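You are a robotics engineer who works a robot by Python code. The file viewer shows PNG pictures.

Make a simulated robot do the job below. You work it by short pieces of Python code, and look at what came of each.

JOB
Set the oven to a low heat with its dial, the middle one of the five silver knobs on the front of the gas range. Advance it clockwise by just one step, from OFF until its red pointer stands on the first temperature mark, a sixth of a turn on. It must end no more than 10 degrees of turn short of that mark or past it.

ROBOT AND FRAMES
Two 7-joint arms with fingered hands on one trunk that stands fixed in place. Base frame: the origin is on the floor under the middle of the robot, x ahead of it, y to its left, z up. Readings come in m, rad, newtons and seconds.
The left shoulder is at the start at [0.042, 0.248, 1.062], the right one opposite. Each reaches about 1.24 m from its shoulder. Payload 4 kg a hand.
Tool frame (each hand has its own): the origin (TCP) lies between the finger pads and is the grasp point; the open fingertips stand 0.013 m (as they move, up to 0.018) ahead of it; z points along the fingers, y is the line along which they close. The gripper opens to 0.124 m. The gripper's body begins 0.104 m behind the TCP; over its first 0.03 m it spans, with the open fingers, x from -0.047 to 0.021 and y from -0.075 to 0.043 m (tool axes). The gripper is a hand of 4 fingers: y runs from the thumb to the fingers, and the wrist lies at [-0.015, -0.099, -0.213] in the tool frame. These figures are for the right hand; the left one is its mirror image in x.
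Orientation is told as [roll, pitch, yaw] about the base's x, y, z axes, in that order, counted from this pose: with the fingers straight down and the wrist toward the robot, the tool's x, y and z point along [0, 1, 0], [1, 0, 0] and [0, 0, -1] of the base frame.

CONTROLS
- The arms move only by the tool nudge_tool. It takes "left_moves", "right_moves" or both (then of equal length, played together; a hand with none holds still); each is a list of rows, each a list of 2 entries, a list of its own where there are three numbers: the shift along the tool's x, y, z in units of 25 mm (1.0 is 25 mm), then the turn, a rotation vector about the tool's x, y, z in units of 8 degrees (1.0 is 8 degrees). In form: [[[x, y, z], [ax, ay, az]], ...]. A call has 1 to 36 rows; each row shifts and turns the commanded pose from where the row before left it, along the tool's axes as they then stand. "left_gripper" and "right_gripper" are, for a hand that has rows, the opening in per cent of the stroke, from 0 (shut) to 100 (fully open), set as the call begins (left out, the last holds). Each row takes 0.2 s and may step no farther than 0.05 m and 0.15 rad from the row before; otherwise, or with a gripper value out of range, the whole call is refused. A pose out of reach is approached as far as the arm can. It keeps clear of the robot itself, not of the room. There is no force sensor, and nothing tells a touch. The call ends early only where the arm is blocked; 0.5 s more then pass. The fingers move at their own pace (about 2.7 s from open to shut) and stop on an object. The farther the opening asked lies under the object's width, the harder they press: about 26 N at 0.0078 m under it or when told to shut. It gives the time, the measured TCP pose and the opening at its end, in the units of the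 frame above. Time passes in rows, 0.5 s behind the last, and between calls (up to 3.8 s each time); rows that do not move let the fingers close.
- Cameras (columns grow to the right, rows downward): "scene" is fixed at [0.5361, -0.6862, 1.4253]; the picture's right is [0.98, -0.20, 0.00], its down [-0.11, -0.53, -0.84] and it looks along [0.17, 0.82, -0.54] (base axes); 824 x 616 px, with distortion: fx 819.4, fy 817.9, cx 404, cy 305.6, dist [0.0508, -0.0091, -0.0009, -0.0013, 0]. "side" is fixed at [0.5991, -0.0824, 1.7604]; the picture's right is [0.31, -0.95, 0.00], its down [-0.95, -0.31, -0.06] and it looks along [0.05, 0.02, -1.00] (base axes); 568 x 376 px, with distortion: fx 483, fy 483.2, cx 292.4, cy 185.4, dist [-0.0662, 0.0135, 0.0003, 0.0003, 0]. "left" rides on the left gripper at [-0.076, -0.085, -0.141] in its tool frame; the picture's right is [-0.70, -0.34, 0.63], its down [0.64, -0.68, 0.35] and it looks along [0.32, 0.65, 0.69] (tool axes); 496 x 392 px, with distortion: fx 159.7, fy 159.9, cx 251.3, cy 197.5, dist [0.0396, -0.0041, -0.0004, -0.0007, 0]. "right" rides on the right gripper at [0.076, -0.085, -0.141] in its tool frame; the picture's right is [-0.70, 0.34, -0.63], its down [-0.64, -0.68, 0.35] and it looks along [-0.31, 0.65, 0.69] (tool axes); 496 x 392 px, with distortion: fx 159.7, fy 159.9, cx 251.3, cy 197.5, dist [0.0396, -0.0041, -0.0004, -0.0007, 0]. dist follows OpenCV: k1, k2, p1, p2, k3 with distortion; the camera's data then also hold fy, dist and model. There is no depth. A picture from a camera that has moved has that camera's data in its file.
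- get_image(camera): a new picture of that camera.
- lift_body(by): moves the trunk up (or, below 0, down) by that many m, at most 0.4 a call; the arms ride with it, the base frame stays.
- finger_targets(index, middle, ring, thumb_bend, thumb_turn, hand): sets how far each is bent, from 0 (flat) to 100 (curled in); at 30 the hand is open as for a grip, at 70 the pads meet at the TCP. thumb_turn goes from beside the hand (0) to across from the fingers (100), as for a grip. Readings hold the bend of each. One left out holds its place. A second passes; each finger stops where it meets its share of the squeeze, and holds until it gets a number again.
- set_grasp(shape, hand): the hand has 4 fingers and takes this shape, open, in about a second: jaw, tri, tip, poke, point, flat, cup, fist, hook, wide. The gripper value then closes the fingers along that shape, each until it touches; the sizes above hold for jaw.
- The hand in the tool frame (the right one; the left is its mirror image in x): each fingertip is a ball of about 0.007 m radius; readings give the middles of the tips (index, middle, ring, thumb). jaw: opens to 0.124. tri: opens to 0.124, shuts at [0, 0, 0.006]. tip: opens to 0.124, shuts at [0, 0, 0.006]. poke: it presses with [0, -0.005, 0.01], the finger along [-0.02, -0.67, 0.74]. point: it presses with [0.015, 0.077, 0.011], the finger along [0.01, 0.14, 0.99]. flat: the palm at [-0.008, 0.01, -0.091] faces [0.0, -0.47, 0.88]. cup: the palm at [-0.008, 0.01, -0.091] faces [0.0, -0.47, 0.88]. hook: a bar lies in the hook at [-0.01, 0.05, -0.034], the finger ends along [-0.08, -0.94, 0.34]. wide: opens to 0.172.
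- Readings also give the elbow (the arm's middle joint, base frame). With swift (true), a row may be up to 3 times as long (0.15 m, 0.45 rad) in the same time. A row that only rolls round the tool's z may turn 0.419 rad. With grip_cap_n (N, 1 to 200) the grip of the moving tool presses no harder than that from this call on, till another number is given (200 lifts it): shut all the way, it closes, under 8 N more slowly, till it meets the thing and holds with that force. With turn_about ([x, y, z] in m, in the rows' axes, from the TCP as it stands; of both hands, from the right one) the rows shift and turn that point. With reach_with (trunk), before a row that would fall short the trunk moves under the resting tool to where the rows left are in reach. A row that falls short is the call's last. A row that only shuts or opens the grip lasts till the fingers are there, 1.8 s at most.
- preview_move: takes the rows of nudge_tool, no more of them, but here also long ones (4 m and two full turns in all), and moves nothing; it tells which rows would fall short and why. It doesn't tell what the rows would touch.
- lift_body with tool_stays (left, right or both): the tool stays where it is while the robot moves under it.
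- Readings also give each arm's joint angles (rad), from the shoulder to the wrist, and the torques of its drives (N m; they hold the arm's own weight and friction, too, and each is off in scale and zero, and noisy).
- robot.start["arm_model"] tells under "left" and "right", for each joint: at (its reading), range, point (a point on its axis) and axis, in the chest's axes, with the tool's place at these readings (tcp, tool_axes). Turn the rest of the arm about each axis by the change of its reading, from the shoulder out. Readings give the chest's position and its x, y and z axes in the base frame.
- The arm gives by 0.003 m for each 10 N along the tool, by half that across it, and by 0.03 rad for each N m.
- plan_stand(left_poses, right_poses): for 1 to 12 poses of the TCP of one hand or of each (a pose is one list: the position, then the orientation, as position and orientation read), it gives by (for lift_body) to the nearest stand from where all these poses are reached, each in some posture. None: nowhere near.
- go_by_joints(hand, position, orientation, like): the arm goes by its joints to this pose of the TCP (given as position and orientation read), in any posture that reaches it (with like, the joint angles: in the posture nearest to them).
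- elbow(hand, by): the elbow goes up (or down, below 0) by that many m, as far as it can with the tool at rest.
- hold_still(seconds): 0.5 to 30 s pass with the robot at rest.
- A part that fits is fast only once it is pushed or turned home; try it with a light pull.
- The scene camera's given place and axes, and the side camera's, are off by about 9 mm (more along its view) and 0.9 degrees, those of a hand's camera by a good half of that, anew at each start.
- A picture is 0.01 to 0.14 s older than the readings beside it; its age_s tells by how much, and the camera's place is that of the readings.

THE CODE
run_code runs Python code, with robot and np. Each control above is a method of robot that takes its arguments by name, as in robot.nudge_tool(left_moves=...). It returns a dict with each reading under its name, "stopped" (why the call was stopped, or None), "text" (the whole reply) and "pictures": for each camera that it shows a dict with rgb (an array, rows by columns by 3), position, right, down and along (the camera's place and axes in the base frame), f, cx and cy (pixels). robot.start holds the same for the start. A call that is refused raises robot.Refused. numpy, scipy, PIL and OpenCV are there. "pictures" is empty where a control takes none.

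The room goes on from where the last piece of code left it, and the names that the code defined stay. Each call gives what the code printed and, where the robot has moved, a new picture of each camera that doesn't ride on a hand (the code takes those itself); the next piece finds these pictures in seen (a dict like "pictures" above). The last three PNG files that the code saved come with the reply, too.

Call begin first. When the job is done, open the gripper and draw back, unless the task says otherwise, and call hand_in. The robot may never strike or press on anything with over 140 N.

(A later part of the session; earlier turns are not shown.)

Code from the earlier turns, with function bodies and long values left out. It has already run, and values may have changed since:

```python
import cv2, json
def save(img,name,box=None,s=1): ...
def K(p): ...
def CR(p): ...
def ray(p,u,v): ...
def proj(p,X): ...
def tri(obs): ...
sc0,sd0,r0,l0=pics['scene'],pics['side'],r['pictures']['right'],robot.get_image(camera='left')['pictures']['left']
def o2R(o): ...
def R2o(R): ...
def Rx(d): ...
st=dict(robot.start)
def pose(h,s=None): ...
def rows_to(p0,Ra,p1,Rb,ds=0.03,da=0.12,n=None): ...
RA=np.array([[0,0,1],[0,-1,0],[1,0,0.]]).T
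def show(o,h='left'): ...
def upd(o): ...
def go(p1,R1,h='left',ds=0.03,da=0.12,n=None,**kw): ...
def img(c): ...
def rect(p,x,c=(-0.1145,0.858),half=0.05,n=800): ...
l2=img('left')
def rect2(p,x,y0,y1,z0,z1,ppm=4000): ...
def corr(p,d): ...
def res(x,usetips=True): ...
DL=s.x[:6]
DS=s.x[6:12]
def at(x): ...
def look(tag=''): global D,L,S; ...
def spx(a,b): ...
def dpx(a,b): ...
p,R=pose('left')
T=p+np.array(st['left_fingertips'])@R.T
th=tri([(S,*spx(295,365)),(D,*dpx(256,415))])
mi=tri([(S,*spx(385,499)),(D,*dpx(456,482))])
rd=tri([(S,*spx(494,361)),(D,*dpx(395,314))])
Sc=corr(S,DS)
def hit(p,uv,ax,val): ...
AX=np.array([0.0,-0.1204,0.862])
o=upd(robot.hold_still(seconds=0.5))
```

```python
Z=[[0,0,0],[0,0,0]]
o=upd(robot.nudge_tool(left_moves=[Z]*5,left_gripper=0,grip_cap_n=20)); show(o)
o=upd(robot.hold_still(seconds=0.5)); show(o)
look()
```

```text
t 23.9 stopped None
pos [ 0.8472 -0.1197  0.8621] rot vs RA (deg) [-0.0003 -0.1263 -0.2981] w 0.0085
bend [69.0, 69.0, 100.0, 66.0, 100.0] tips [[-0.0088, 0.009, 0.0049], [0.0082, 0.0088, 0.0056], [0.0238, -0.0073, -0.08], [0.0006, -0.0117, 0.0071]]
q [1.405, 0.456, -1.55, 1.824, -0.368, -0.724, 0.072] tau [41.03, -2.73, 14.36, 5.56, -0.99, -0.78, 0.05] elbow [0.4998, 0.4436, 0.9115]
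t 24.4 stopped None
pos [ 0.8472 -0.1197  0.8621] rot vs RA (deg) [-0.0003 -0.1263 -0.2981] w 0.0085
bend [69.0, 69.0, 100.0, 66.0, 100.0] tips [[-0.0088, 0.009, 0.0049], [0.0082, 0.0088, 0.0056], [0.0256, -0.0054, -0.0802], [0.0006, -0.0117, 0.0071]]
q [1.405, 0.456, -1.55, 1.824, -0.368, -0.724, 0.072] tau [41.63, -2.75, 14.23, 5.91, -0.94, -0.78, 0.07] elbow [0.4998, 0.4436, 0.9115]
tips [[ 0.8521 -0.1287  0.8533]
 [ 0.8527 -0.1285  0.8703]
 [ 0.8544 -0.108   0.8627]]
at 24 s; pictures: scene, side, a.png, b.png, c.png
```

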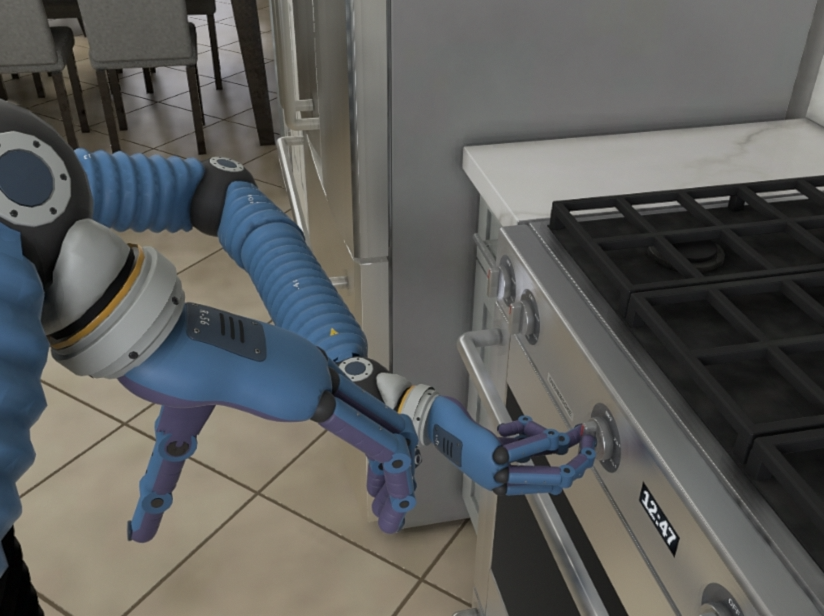

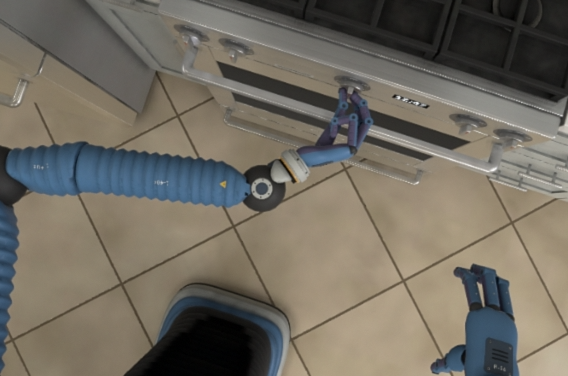

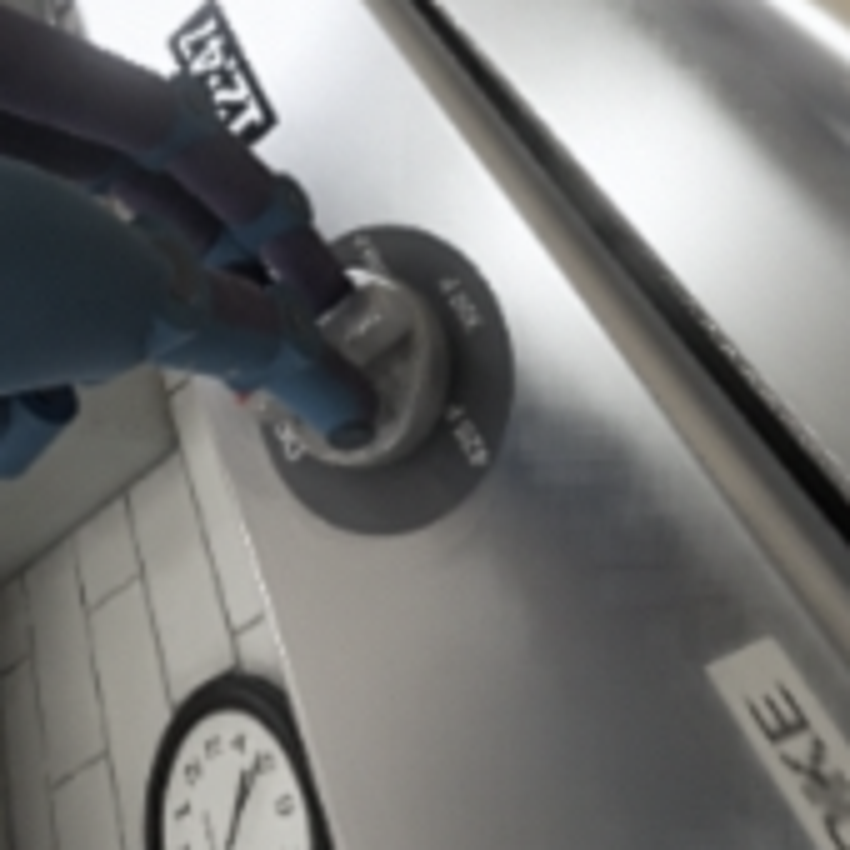

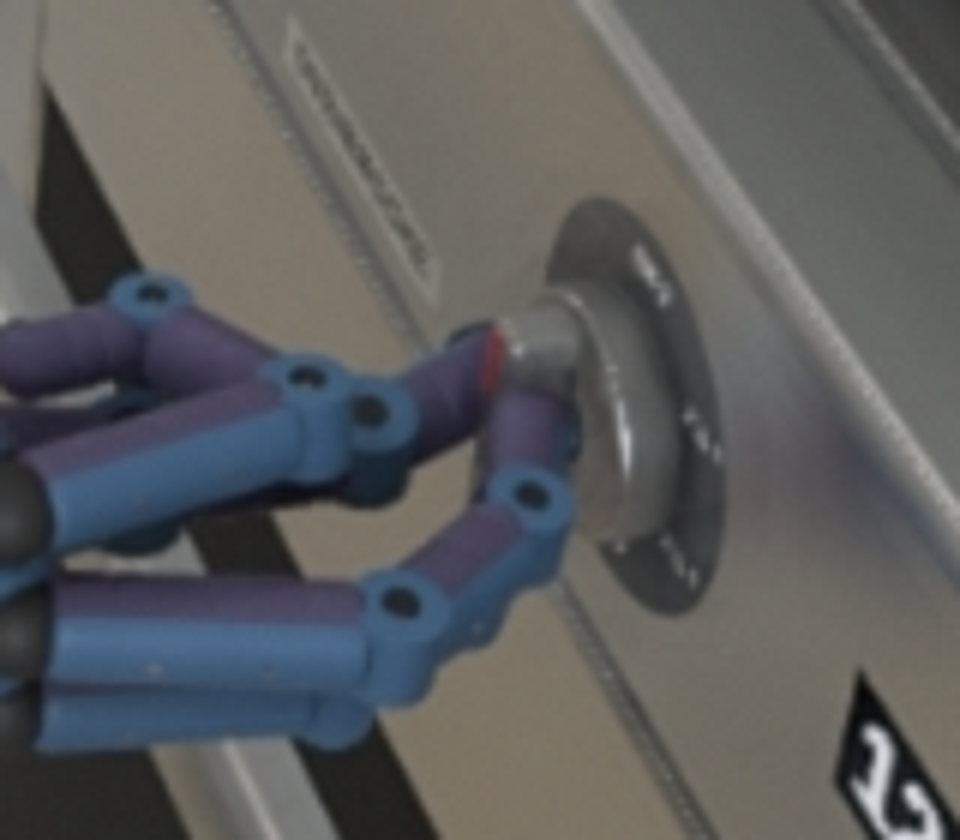

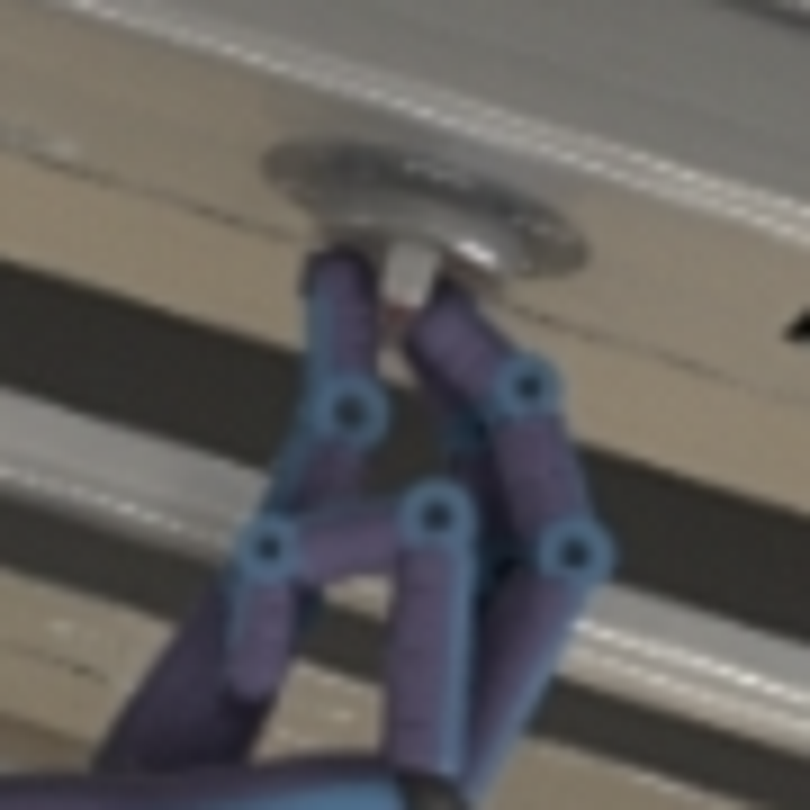

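```python
def turn(deg,step=2.5):
    n=max(1,int(np.ceil(abs(deg)/step)))
    o=upd(robot.nudge_tool(left_moves=[[[0,0,0],[0,0,deg/n/8]]]*n,turn_about=[0,-0.001,0])); show(o); return o
def look2():
    look()
    Lc=corr(L,DL); Sc=corr(S,DS)
    A=rect(Lc,0.848,c=(-0.1208,0.862),half=0.04,n=600); B=rect(Sc,0.848,c=(-0.1208,0.862),half=0.04,n=600)
    for im in (A,B):
        for a in range(0,91,15):
            d=np.array([np.sin(np.radians(a)),-np.cos(np.radians(a))])
            cv2.line(im,tuple((300+d*190).astype(int).tolist()),tuple((300+d*(260 if a%60==0 else 220)).astype(int).tolist()),(0,255,0),1)
        cv2.circle(im,(300,300),3,(0,255,0),-1)
    save(np.hstack([A,B]),'c.png')
turn(16,2)
look2()
```

```text
t 26.4 stopped None
pos [ 0.847  -0.1197  0.8624] rot vs RA (deg) [15.8704 -0.1826 -0.4276] w 0.0085
bend [68.0, 69.0, 100.0, 65.0, 100.0] tips [[-0.01, 0.009, 0.0055], [0.0082, 0.0088, 0.0056], [0.0256, -0.0054, -0.0802], [-0.0002, -0.0121, 0.0074]]
q [1.597, 0.44, -1.721, 1.838, -0.113, -0.773, -0.148] tau [40.4, -1.04, 12.93, 3.34, -0.54, -0.93, 0.08] elbow [0.525, 0.4353, 0.9911]
tips [[ 0.8525 -0.1257  0.8503]
 [ 0.8525 -0.1305  0.8679]
 [ 0.8545 -0.1081  0.8655]]
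at 26 s; pictures: scene, side, a.png, b.png, c.png
```

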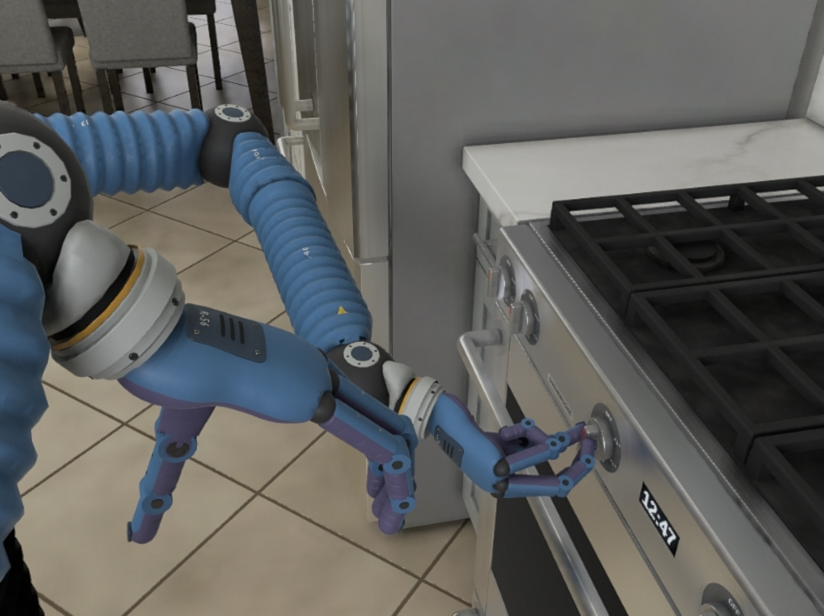

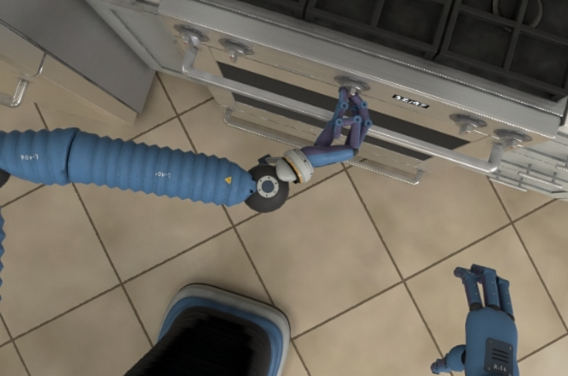

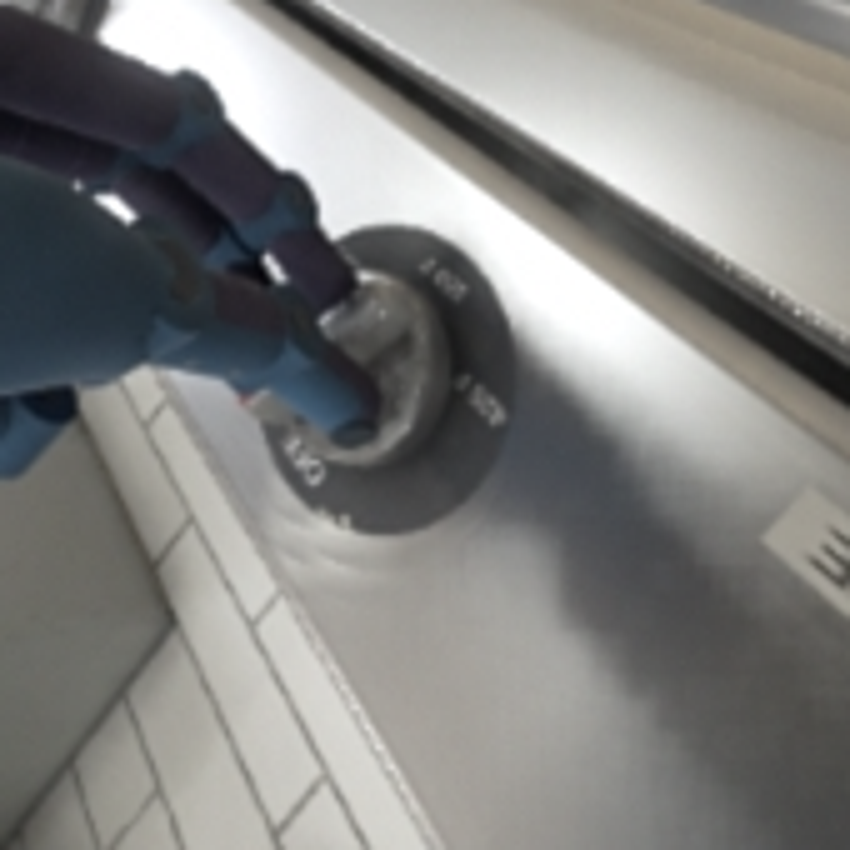

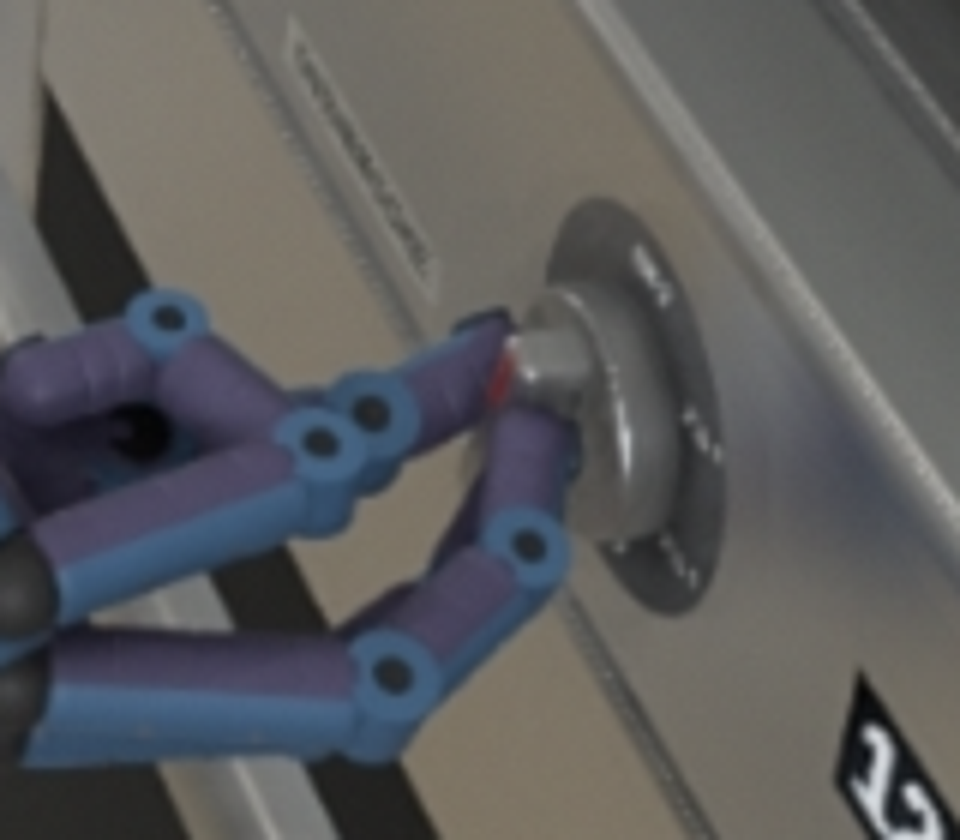

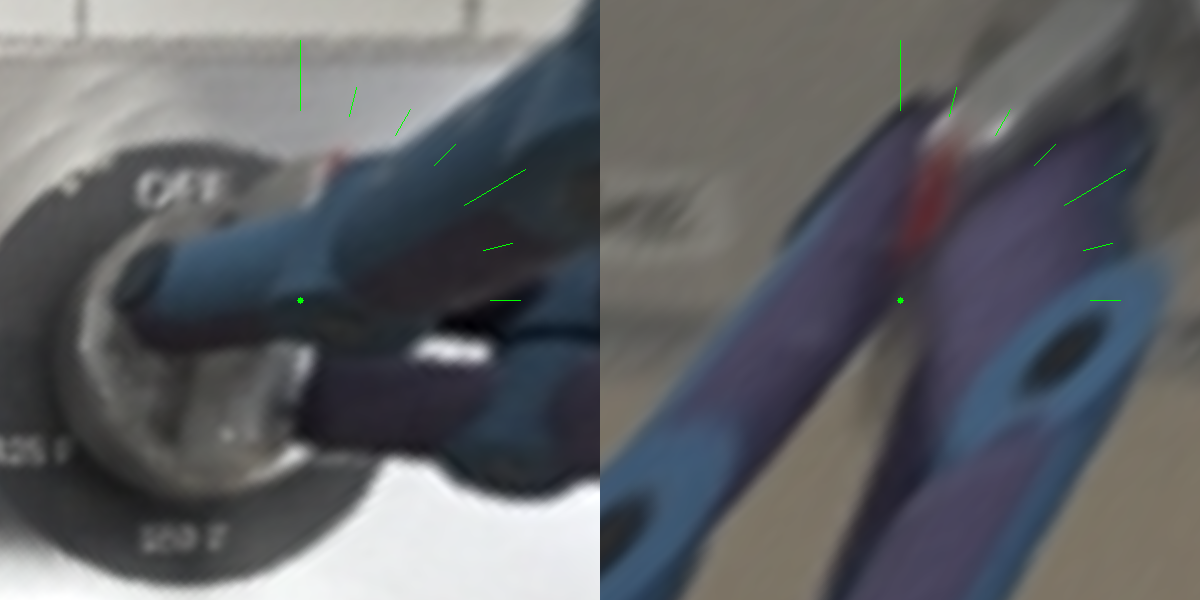

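```python
turn(44.5,2.5)
o=upd(robot.hold_still(seconds=0.5)); show(o)
look2()
```

```text
t 30.4 stopped None
pos [ 0.8459 -0.12    0.8612] rot vs RA (deg) [60.218  -0.186  -0.0115] w 0.0075
bend [68.0, 69.0, 100.0, 66.0, 100.0] tips [[-0.0081, 0.0102, 0.0055], [0.0088, 0.0085, 0.0051], [0.0256, -0.0054, -0.0802], [-0.0012, -0.0123, 0.0077]]
q [1.981, 0.236, -2.089, 1.796, 0.51, -0.935, -0.705] tau [41.35, 0.61, 10.01, -2.25, -0.1, -1.02, 0.15] elbow [0.5391, 0.3369, 1.1822]
t 30.9 stopped None
pos [ 0.8461 -0.1197  0.8609] rot vs RA (deg) [60.2752 -0.0033 -0.1122] w 0.0063
bend [68.0, 70.0, 100.0, 67.0, 100.0] tips [[-0.0081, 0.0102, 0.0055], [0.0101, 0.0079, 0.0048], [0.0256, -0.0054, -0.0802], [0.0002, -0.0127, 0.0071]]
q [1.984, 0.236, -2.091, 1.796, 0.515, -0.934, -0.709] tau [41.62, -0.43, 10.87, -1.82, -0.44, -0.91, 0.0] elbow [0.5391, 0.3369, 1.1822]
tips [[ 0.8516 -0.1177  0.848 ]
 [ 0.8509 -0.1324  0.859 ]
 [ 0.8532 -0.1136  0.872 ]]
at 31 s; pictures: scene, side, a.png, b.png, c.png
```

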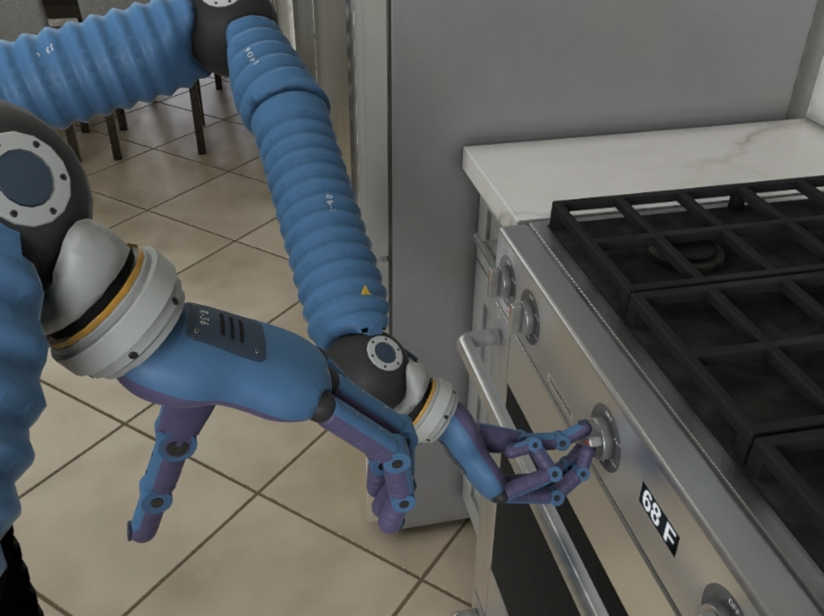

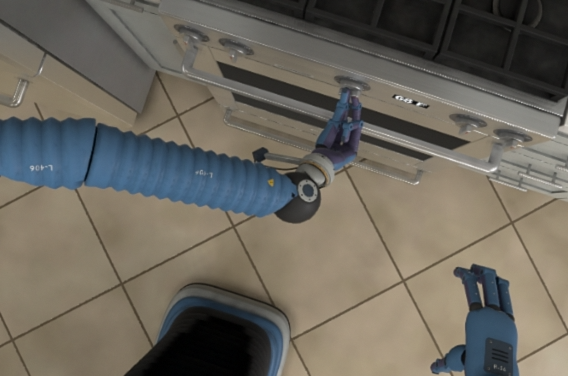

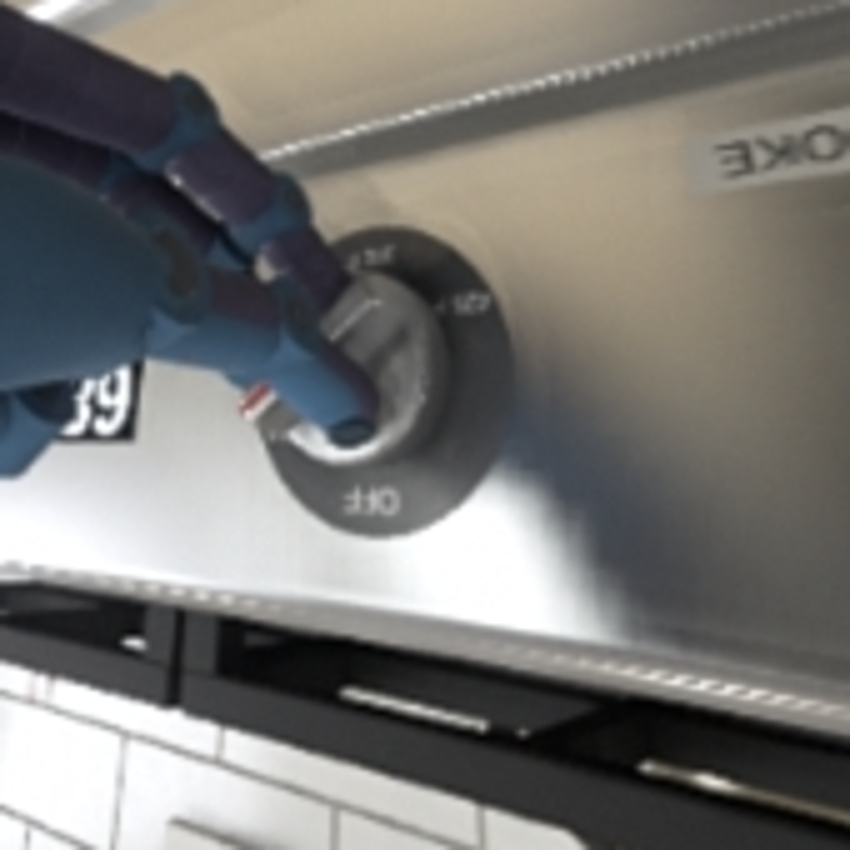

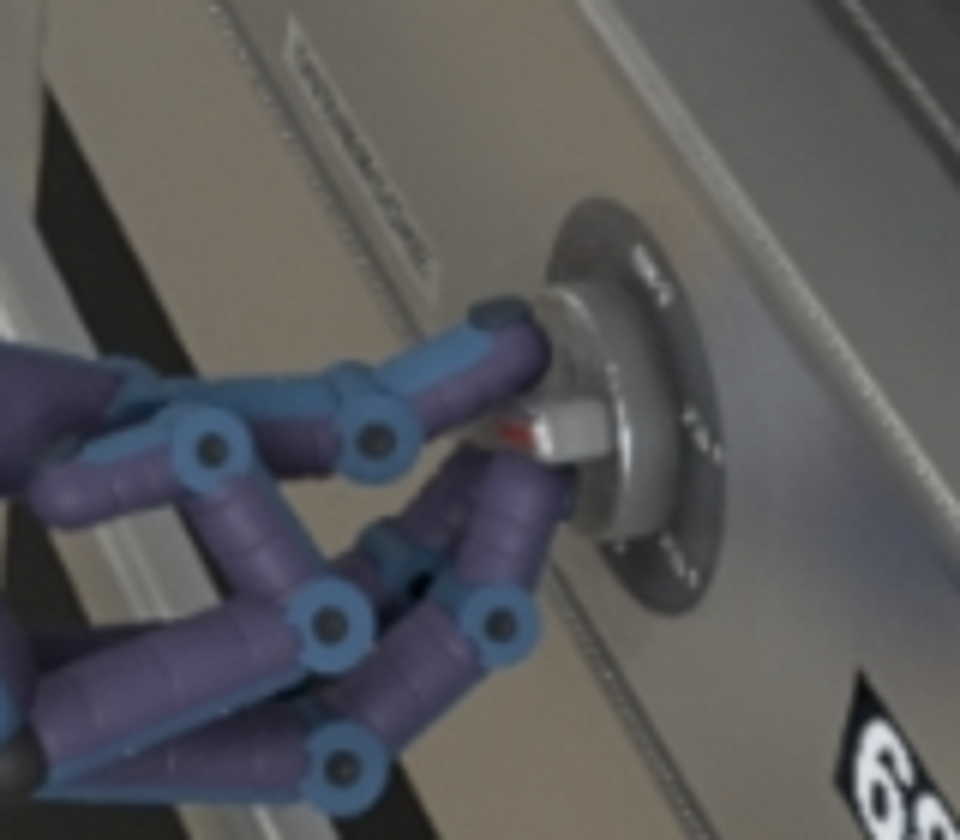

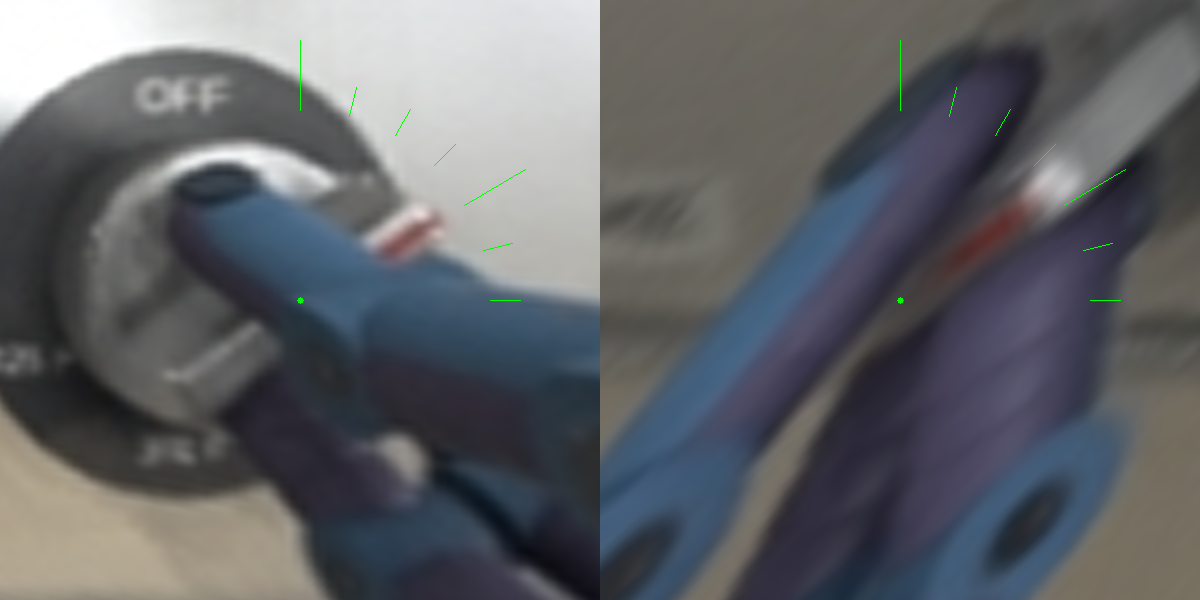

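```python
turn(4,1.5)
L=img('left'); pre_rel=rect(corr(L,DL),0.848,c=(-0.1208,0.862),half=0.04,n=600)
o=upd(robot.nudge_tool(left_moves=[Z]*5,left_gripper=28)); show(o)
if o['left_width']>0.025:
    o=upd(robot.nudge_tool(left_moves=[[[0,0,-0.4],[0,0,0]]]*7)); show(o)
look2()
save(pre_rel,'a.png')
```

```text
t 32.0 stopped None
pos [ 0.8467 -0.1204  0.8607] rot vs RA (deg) [64.5735  0.0555 -0.3396] w 0.0069
bend [69.0, 70.0, 100.0, 66.0, 100.0] tips [[-0.0083, 0.0083, 0.0043], [0.0088, 0.0079, 0.0048], [0.0256, -0.0054, -0.0802], [0.0002, -0.013, 0.0071]]
q [2.002, 0.225, -2.087, 1.794, 0.571, -0.962, -0.792] tau [42.36, -1.83, 11.97, -2.83, -0.97, -0.85, -0.02] elbow [0.5404, 0.3352, 1.1847]
t 34.4 stopped None
pos [ 0.8466 -0.1196  0.8613] rot vs RA (deg) [64.4006 -0.1212 -0.3294] w 0.0358
bend [58.0, 59.0, 95.0, 58.0, 100.0] tips [[-0.0076, 0.025, 0.0051], [0.009, 0.0252, 0.004], [0.0244, -0.0096, -0.0668], [0.0001, -0.0256, 0.0066]]
q [2.0, 0.225, -2.087, 1.792, 0.571, -0.962, -0.791] tau [42.91, -0.22, 11.42, -2.02, -0.89, -1.0, 0.06] elbow [0.5393, 0.3314, 1.1831]
t 36.2 stopped None
pos [ 0.7767 -0.1183  0.8608] rot vs RA (deg) [64.4006 -0.1212 -0.3294] w 0.0358
bend [58.0, 59.0, 95.0, 58.0, 100.0] tips [[-0.0076, 0.025, 0.0051], [0.009, 0.0252, 0.004], [0.0244, -0.0096, -0.0668], [0.0001, -0.0256, 0.0066]]
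q [2.014, 0.232, -2.082, 1.948, 0.538, -1.086, -0.71] tau [40.99, -0.75, 11.53, -1.9, -0.84, -0.93, 0.0] elbow [0.5398, 0.337, 1.1894]
tips [[ 0.7817 -0.1223  0.835 ]
 [ 0.7806 -0.1373  0.842 ]
 [ 0.7834 -0.1074  0.8839]]
at 36 s; pictures: scene, side, b.png, c.png, a.png
```

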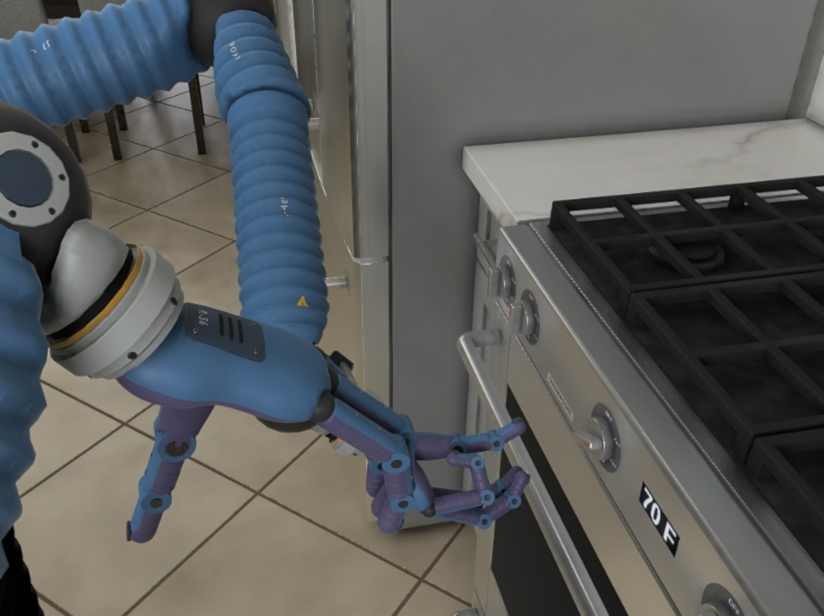

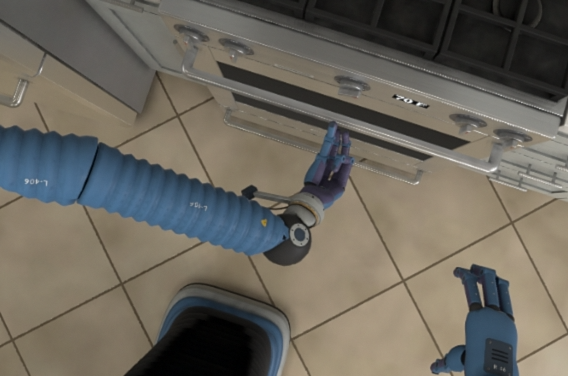

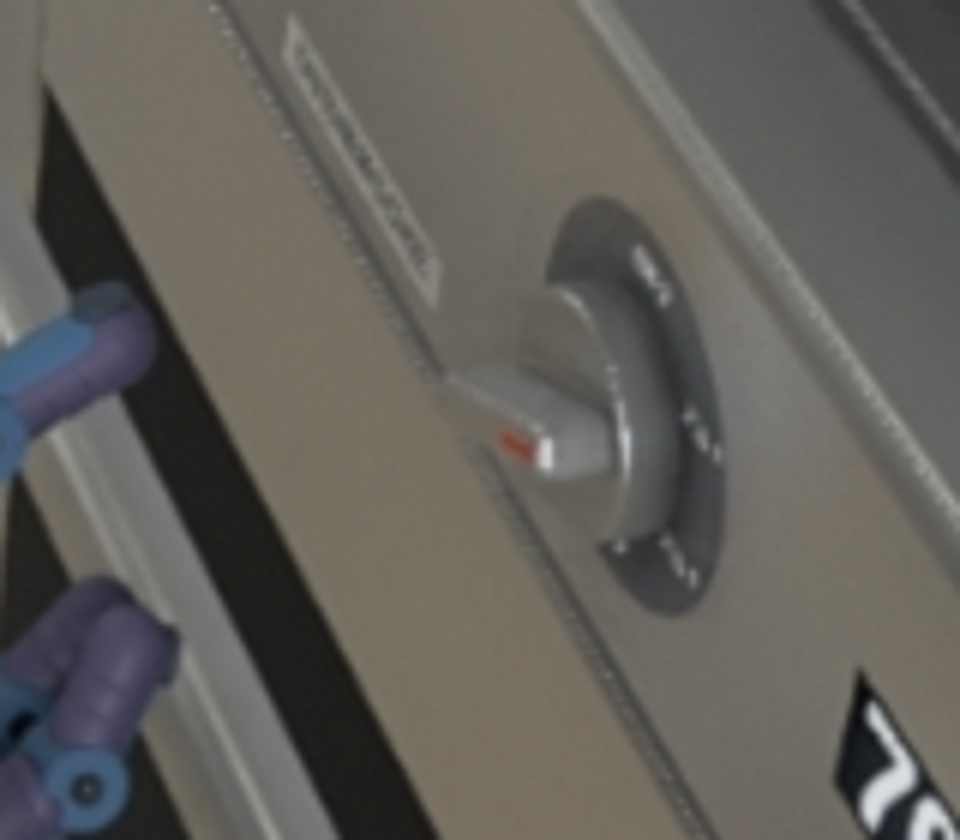

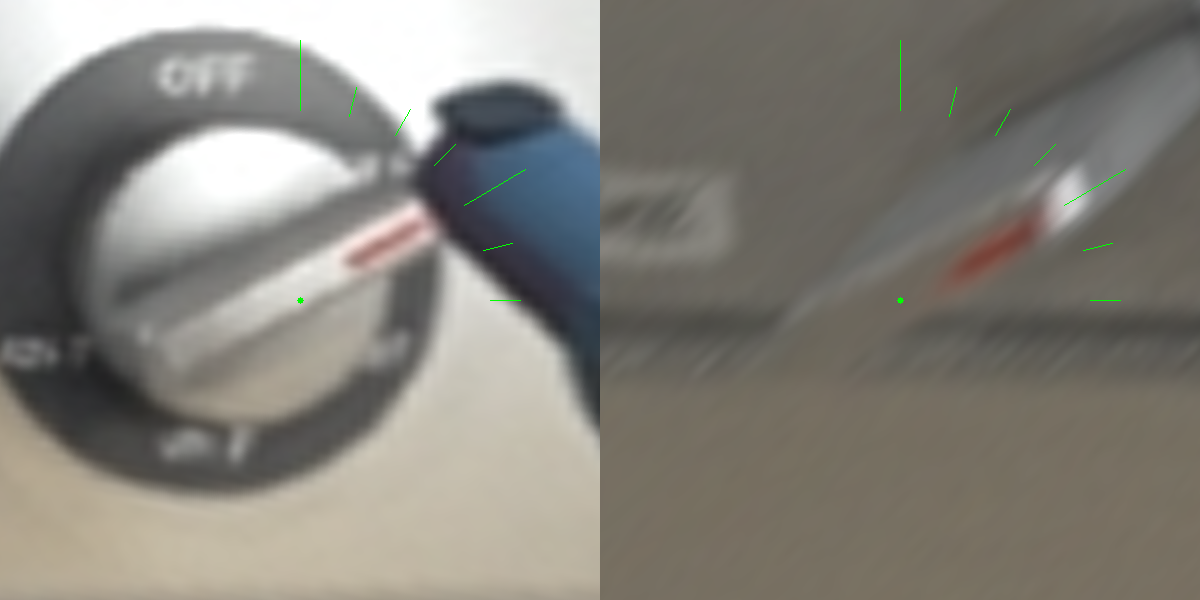

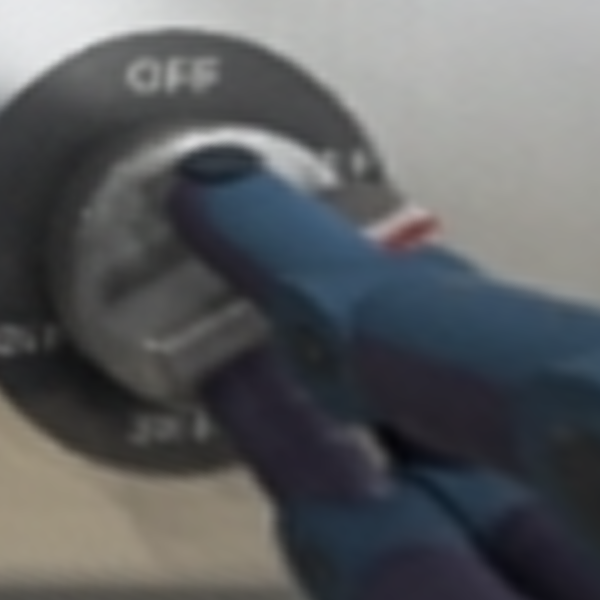

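```python
go([0.75,-0.16,0.90],Rx(30)@RA)
go([0.78,-0.205,0.938],RA,left_gripper=100)
upd(robot.hold_still(seconds=0.5))
L=img('left'); Lc=corr(L,DL)
A=rect(Lc,0.874,c=(-0.1208,0.862),half=0.045,n=900)
save(A,'a.png')
def redang(A):
    a=A.astype(float); w=np.clip(a[...,0]-(a[...,1]+a[...,2])/2-35,0,None)
    yy,xx=np.nonzero(w); ww=w[yy,xx]; m=np.average(np.c_[xx,yy],0,ww); cv=np.cov(np.c_[xx,yy].T,aweights=ww)
    v=np.linalg.eigh(cv)[1][:,1]; v=v*np.sign(v[0]-v[1]); return m,np.degrees(np.arctan2(v[0],-v[1]))
print('before',redang(rect(corr(l2,DL),0.874,c=(-0.1208,0.862),half=0.045,n=900)),'now',redang(A))
go([0.66,-0.05,0.95],RA)
o=upd(robot.hold_still(seconds=2)); show(o)
S=img('scene'); save(S['rgb'],'b.png',(470,240,760,616),2.5)
L=img('left'); save(L['rgb'],'c.png',None,2)
for nm,q in [('before',sc0),('now',S)]:
    m,_=redang(rect(corr(q,DS),0.848,c=(-0.1208,0.862),half=0.03,n=600)); print(nm,m,np.degrees(np.arctan2(m[0]-300,300-m[1])))
```

```text
t 38.0 stopped None
pos [ 0.7503 -0.1619  0.8993] rot vs RA (deg) [30.31   -0.2896  0.1184] w 0.0358
bend [58.0, 59.0, 95.0, 58.0, 100.0] tips [[-0.0076, 0.025, 0.0051], [0.009, 0.0252, 0.004], [0.0244, -0.0096, -0.0668], [0.0001, -0.0256, 0.0066]]
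q [1.806, 0.332, -1.85, 2.012, 0.162, -1.056, -0.304] tau [41.23, -2.05, 13.1, 0.75, -1.19, -0.74, 0.08] elbow [0.5471, 0.3828, 1.0957]
t 39.6 stopped None
pos [ 0.7788 -0.205   0.9393] rot vs RA (deg) [-0.2863  0.2177 -0.0695] w 0.1173
bend [30.0, 30.0, 95.0, 25.0, 98.0] tips [[-0.0081, 0.0683, 0.0052], [0.0086, 0.0687, 0.0046], [0.0244, -0.0096, -0.0668], [-0.0007, -0.0688, 0.0018]]
q [1.571, 0.323, -1.616, 1.916, -0.204, -0.955, 0.058] tau [40.25, -3.42, 13.95, 3.71, -1.13, -0.72, 0.19] elbow [0.5377, 0.38, 0.9843]
before (array([447.1942, 277.8387]), np.float64(-0.30611711098478)) now (array([585.9446, 376.7819]), np.float64(61.19707864319586))
t 44.2 stopped None
pos [ 0.6593 -0.0522  0.9491] rot vs RA (deg) [-0.2295  0.2172  0.1598] w 0.117
bend [30.0, 30.0, 95.0, 23.0, 98.0] tips [[-0.0078, 0.0688, 0.0051], [0.0082, 0.0689, 0.0049], [0.0244, -0.0096, -0.0668], [-0.0004, -0.0686, 0.0007]]
q [1.569, 0.639, -1.642, 2.347, -0.227, -1.073, 0.038] tau [34.13, -1.31, 11.45, 4.35, -1.03, -0.81, 0.08] elbow [0.4764, 0.532, 0.9915]
t 46.4 stopped None
pos [ 0.6591 -0.0507  0.9493] rot vs RA (deg) [-0.1721  0.1025  0.2747] w 0.117
bend [30.0, 30.0, 95.0, 23.0, 98.0] tips [[-0.0078, 0.0688, 0.0051], [0.0082, 0.0689, 0.0049], [0.0244, -0.0096, -0.0668], [-0.0004, -0.0686, 0.0007]]
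q [1.567, 0.639, -1.644, 2.347, -0.229, -1.075, 0.038] tau [33.79, -0.95, 11.42, 4.31, -1.22, -0.66, 0.1] elbow [0.4745, 0.5292, 0.9905]
before [301.7658 154.5444] 0.6955161083914796
now [423.1077 235.7403] 62.43637786371346
at 47 s; pictures: scene, side, a.png, b.png, c.png
```

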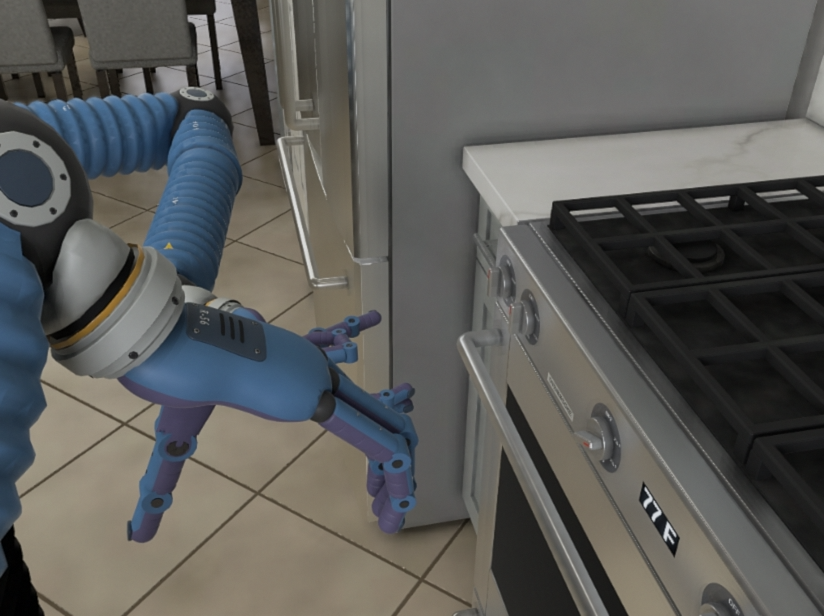

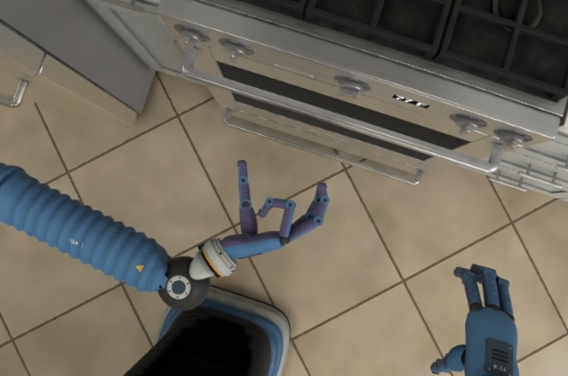

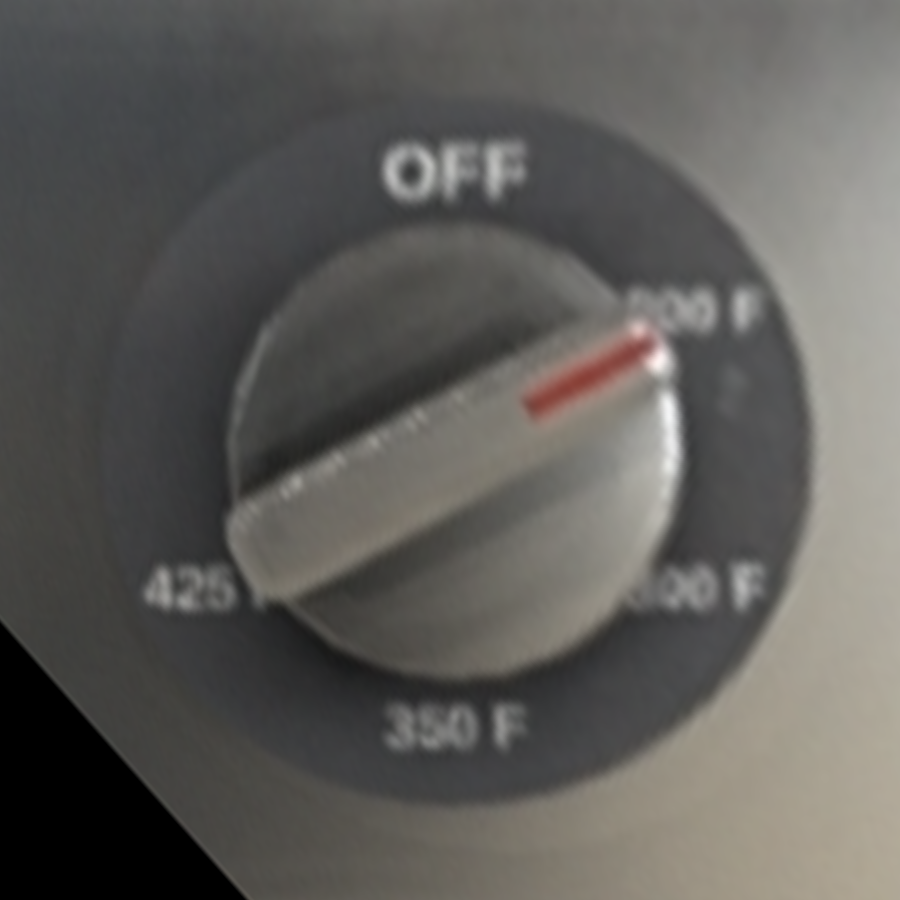

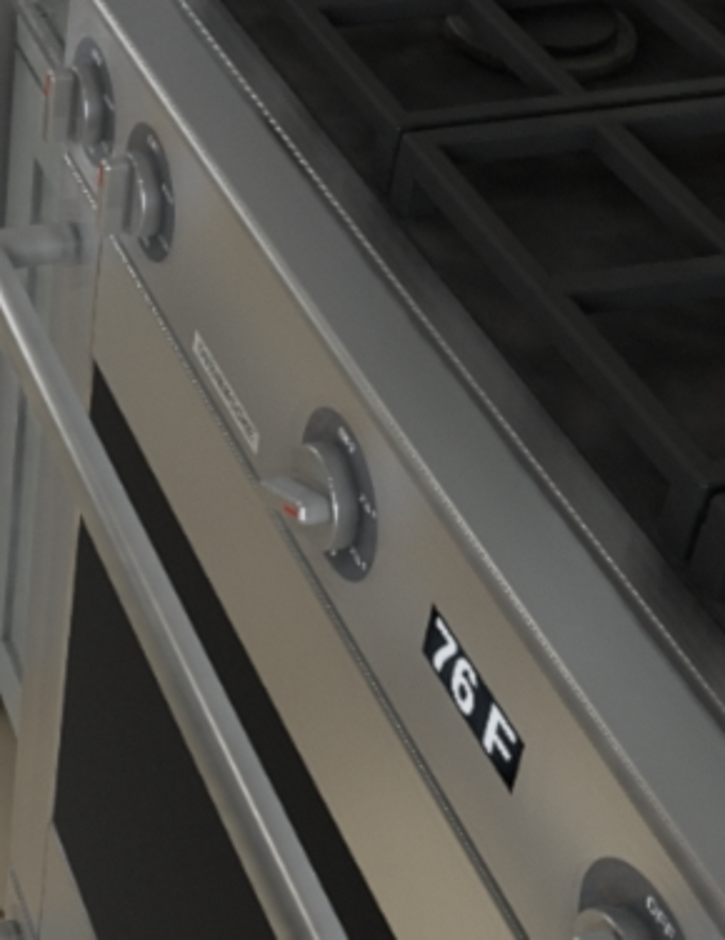

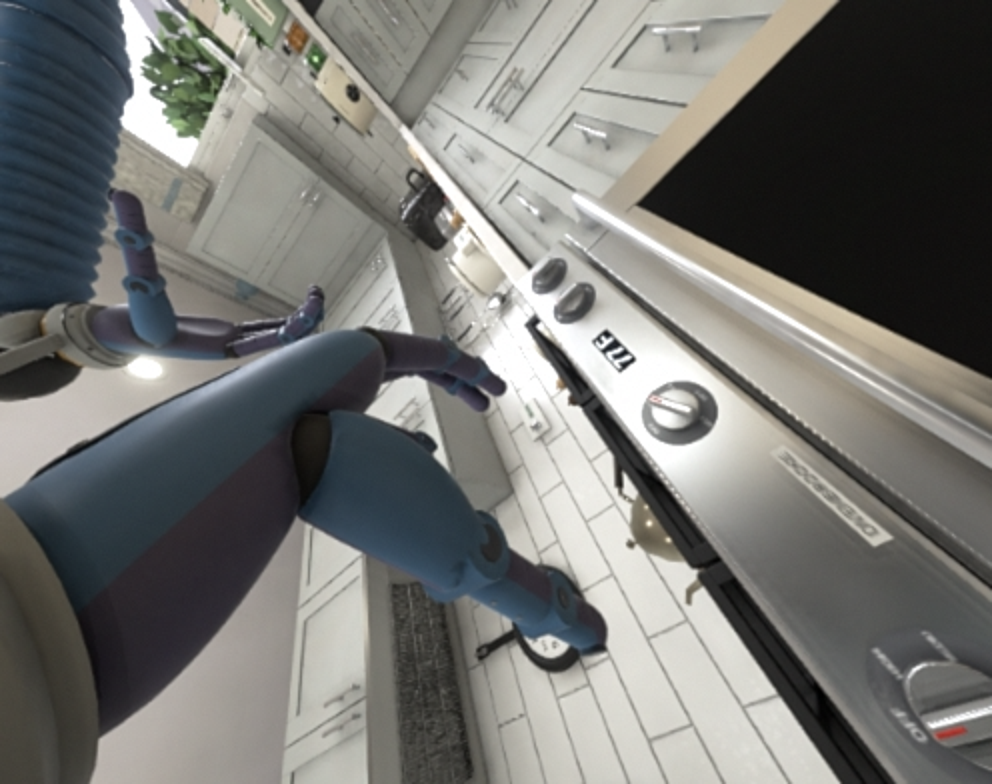

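Request:
hand_in()

```text
Handed in.
```

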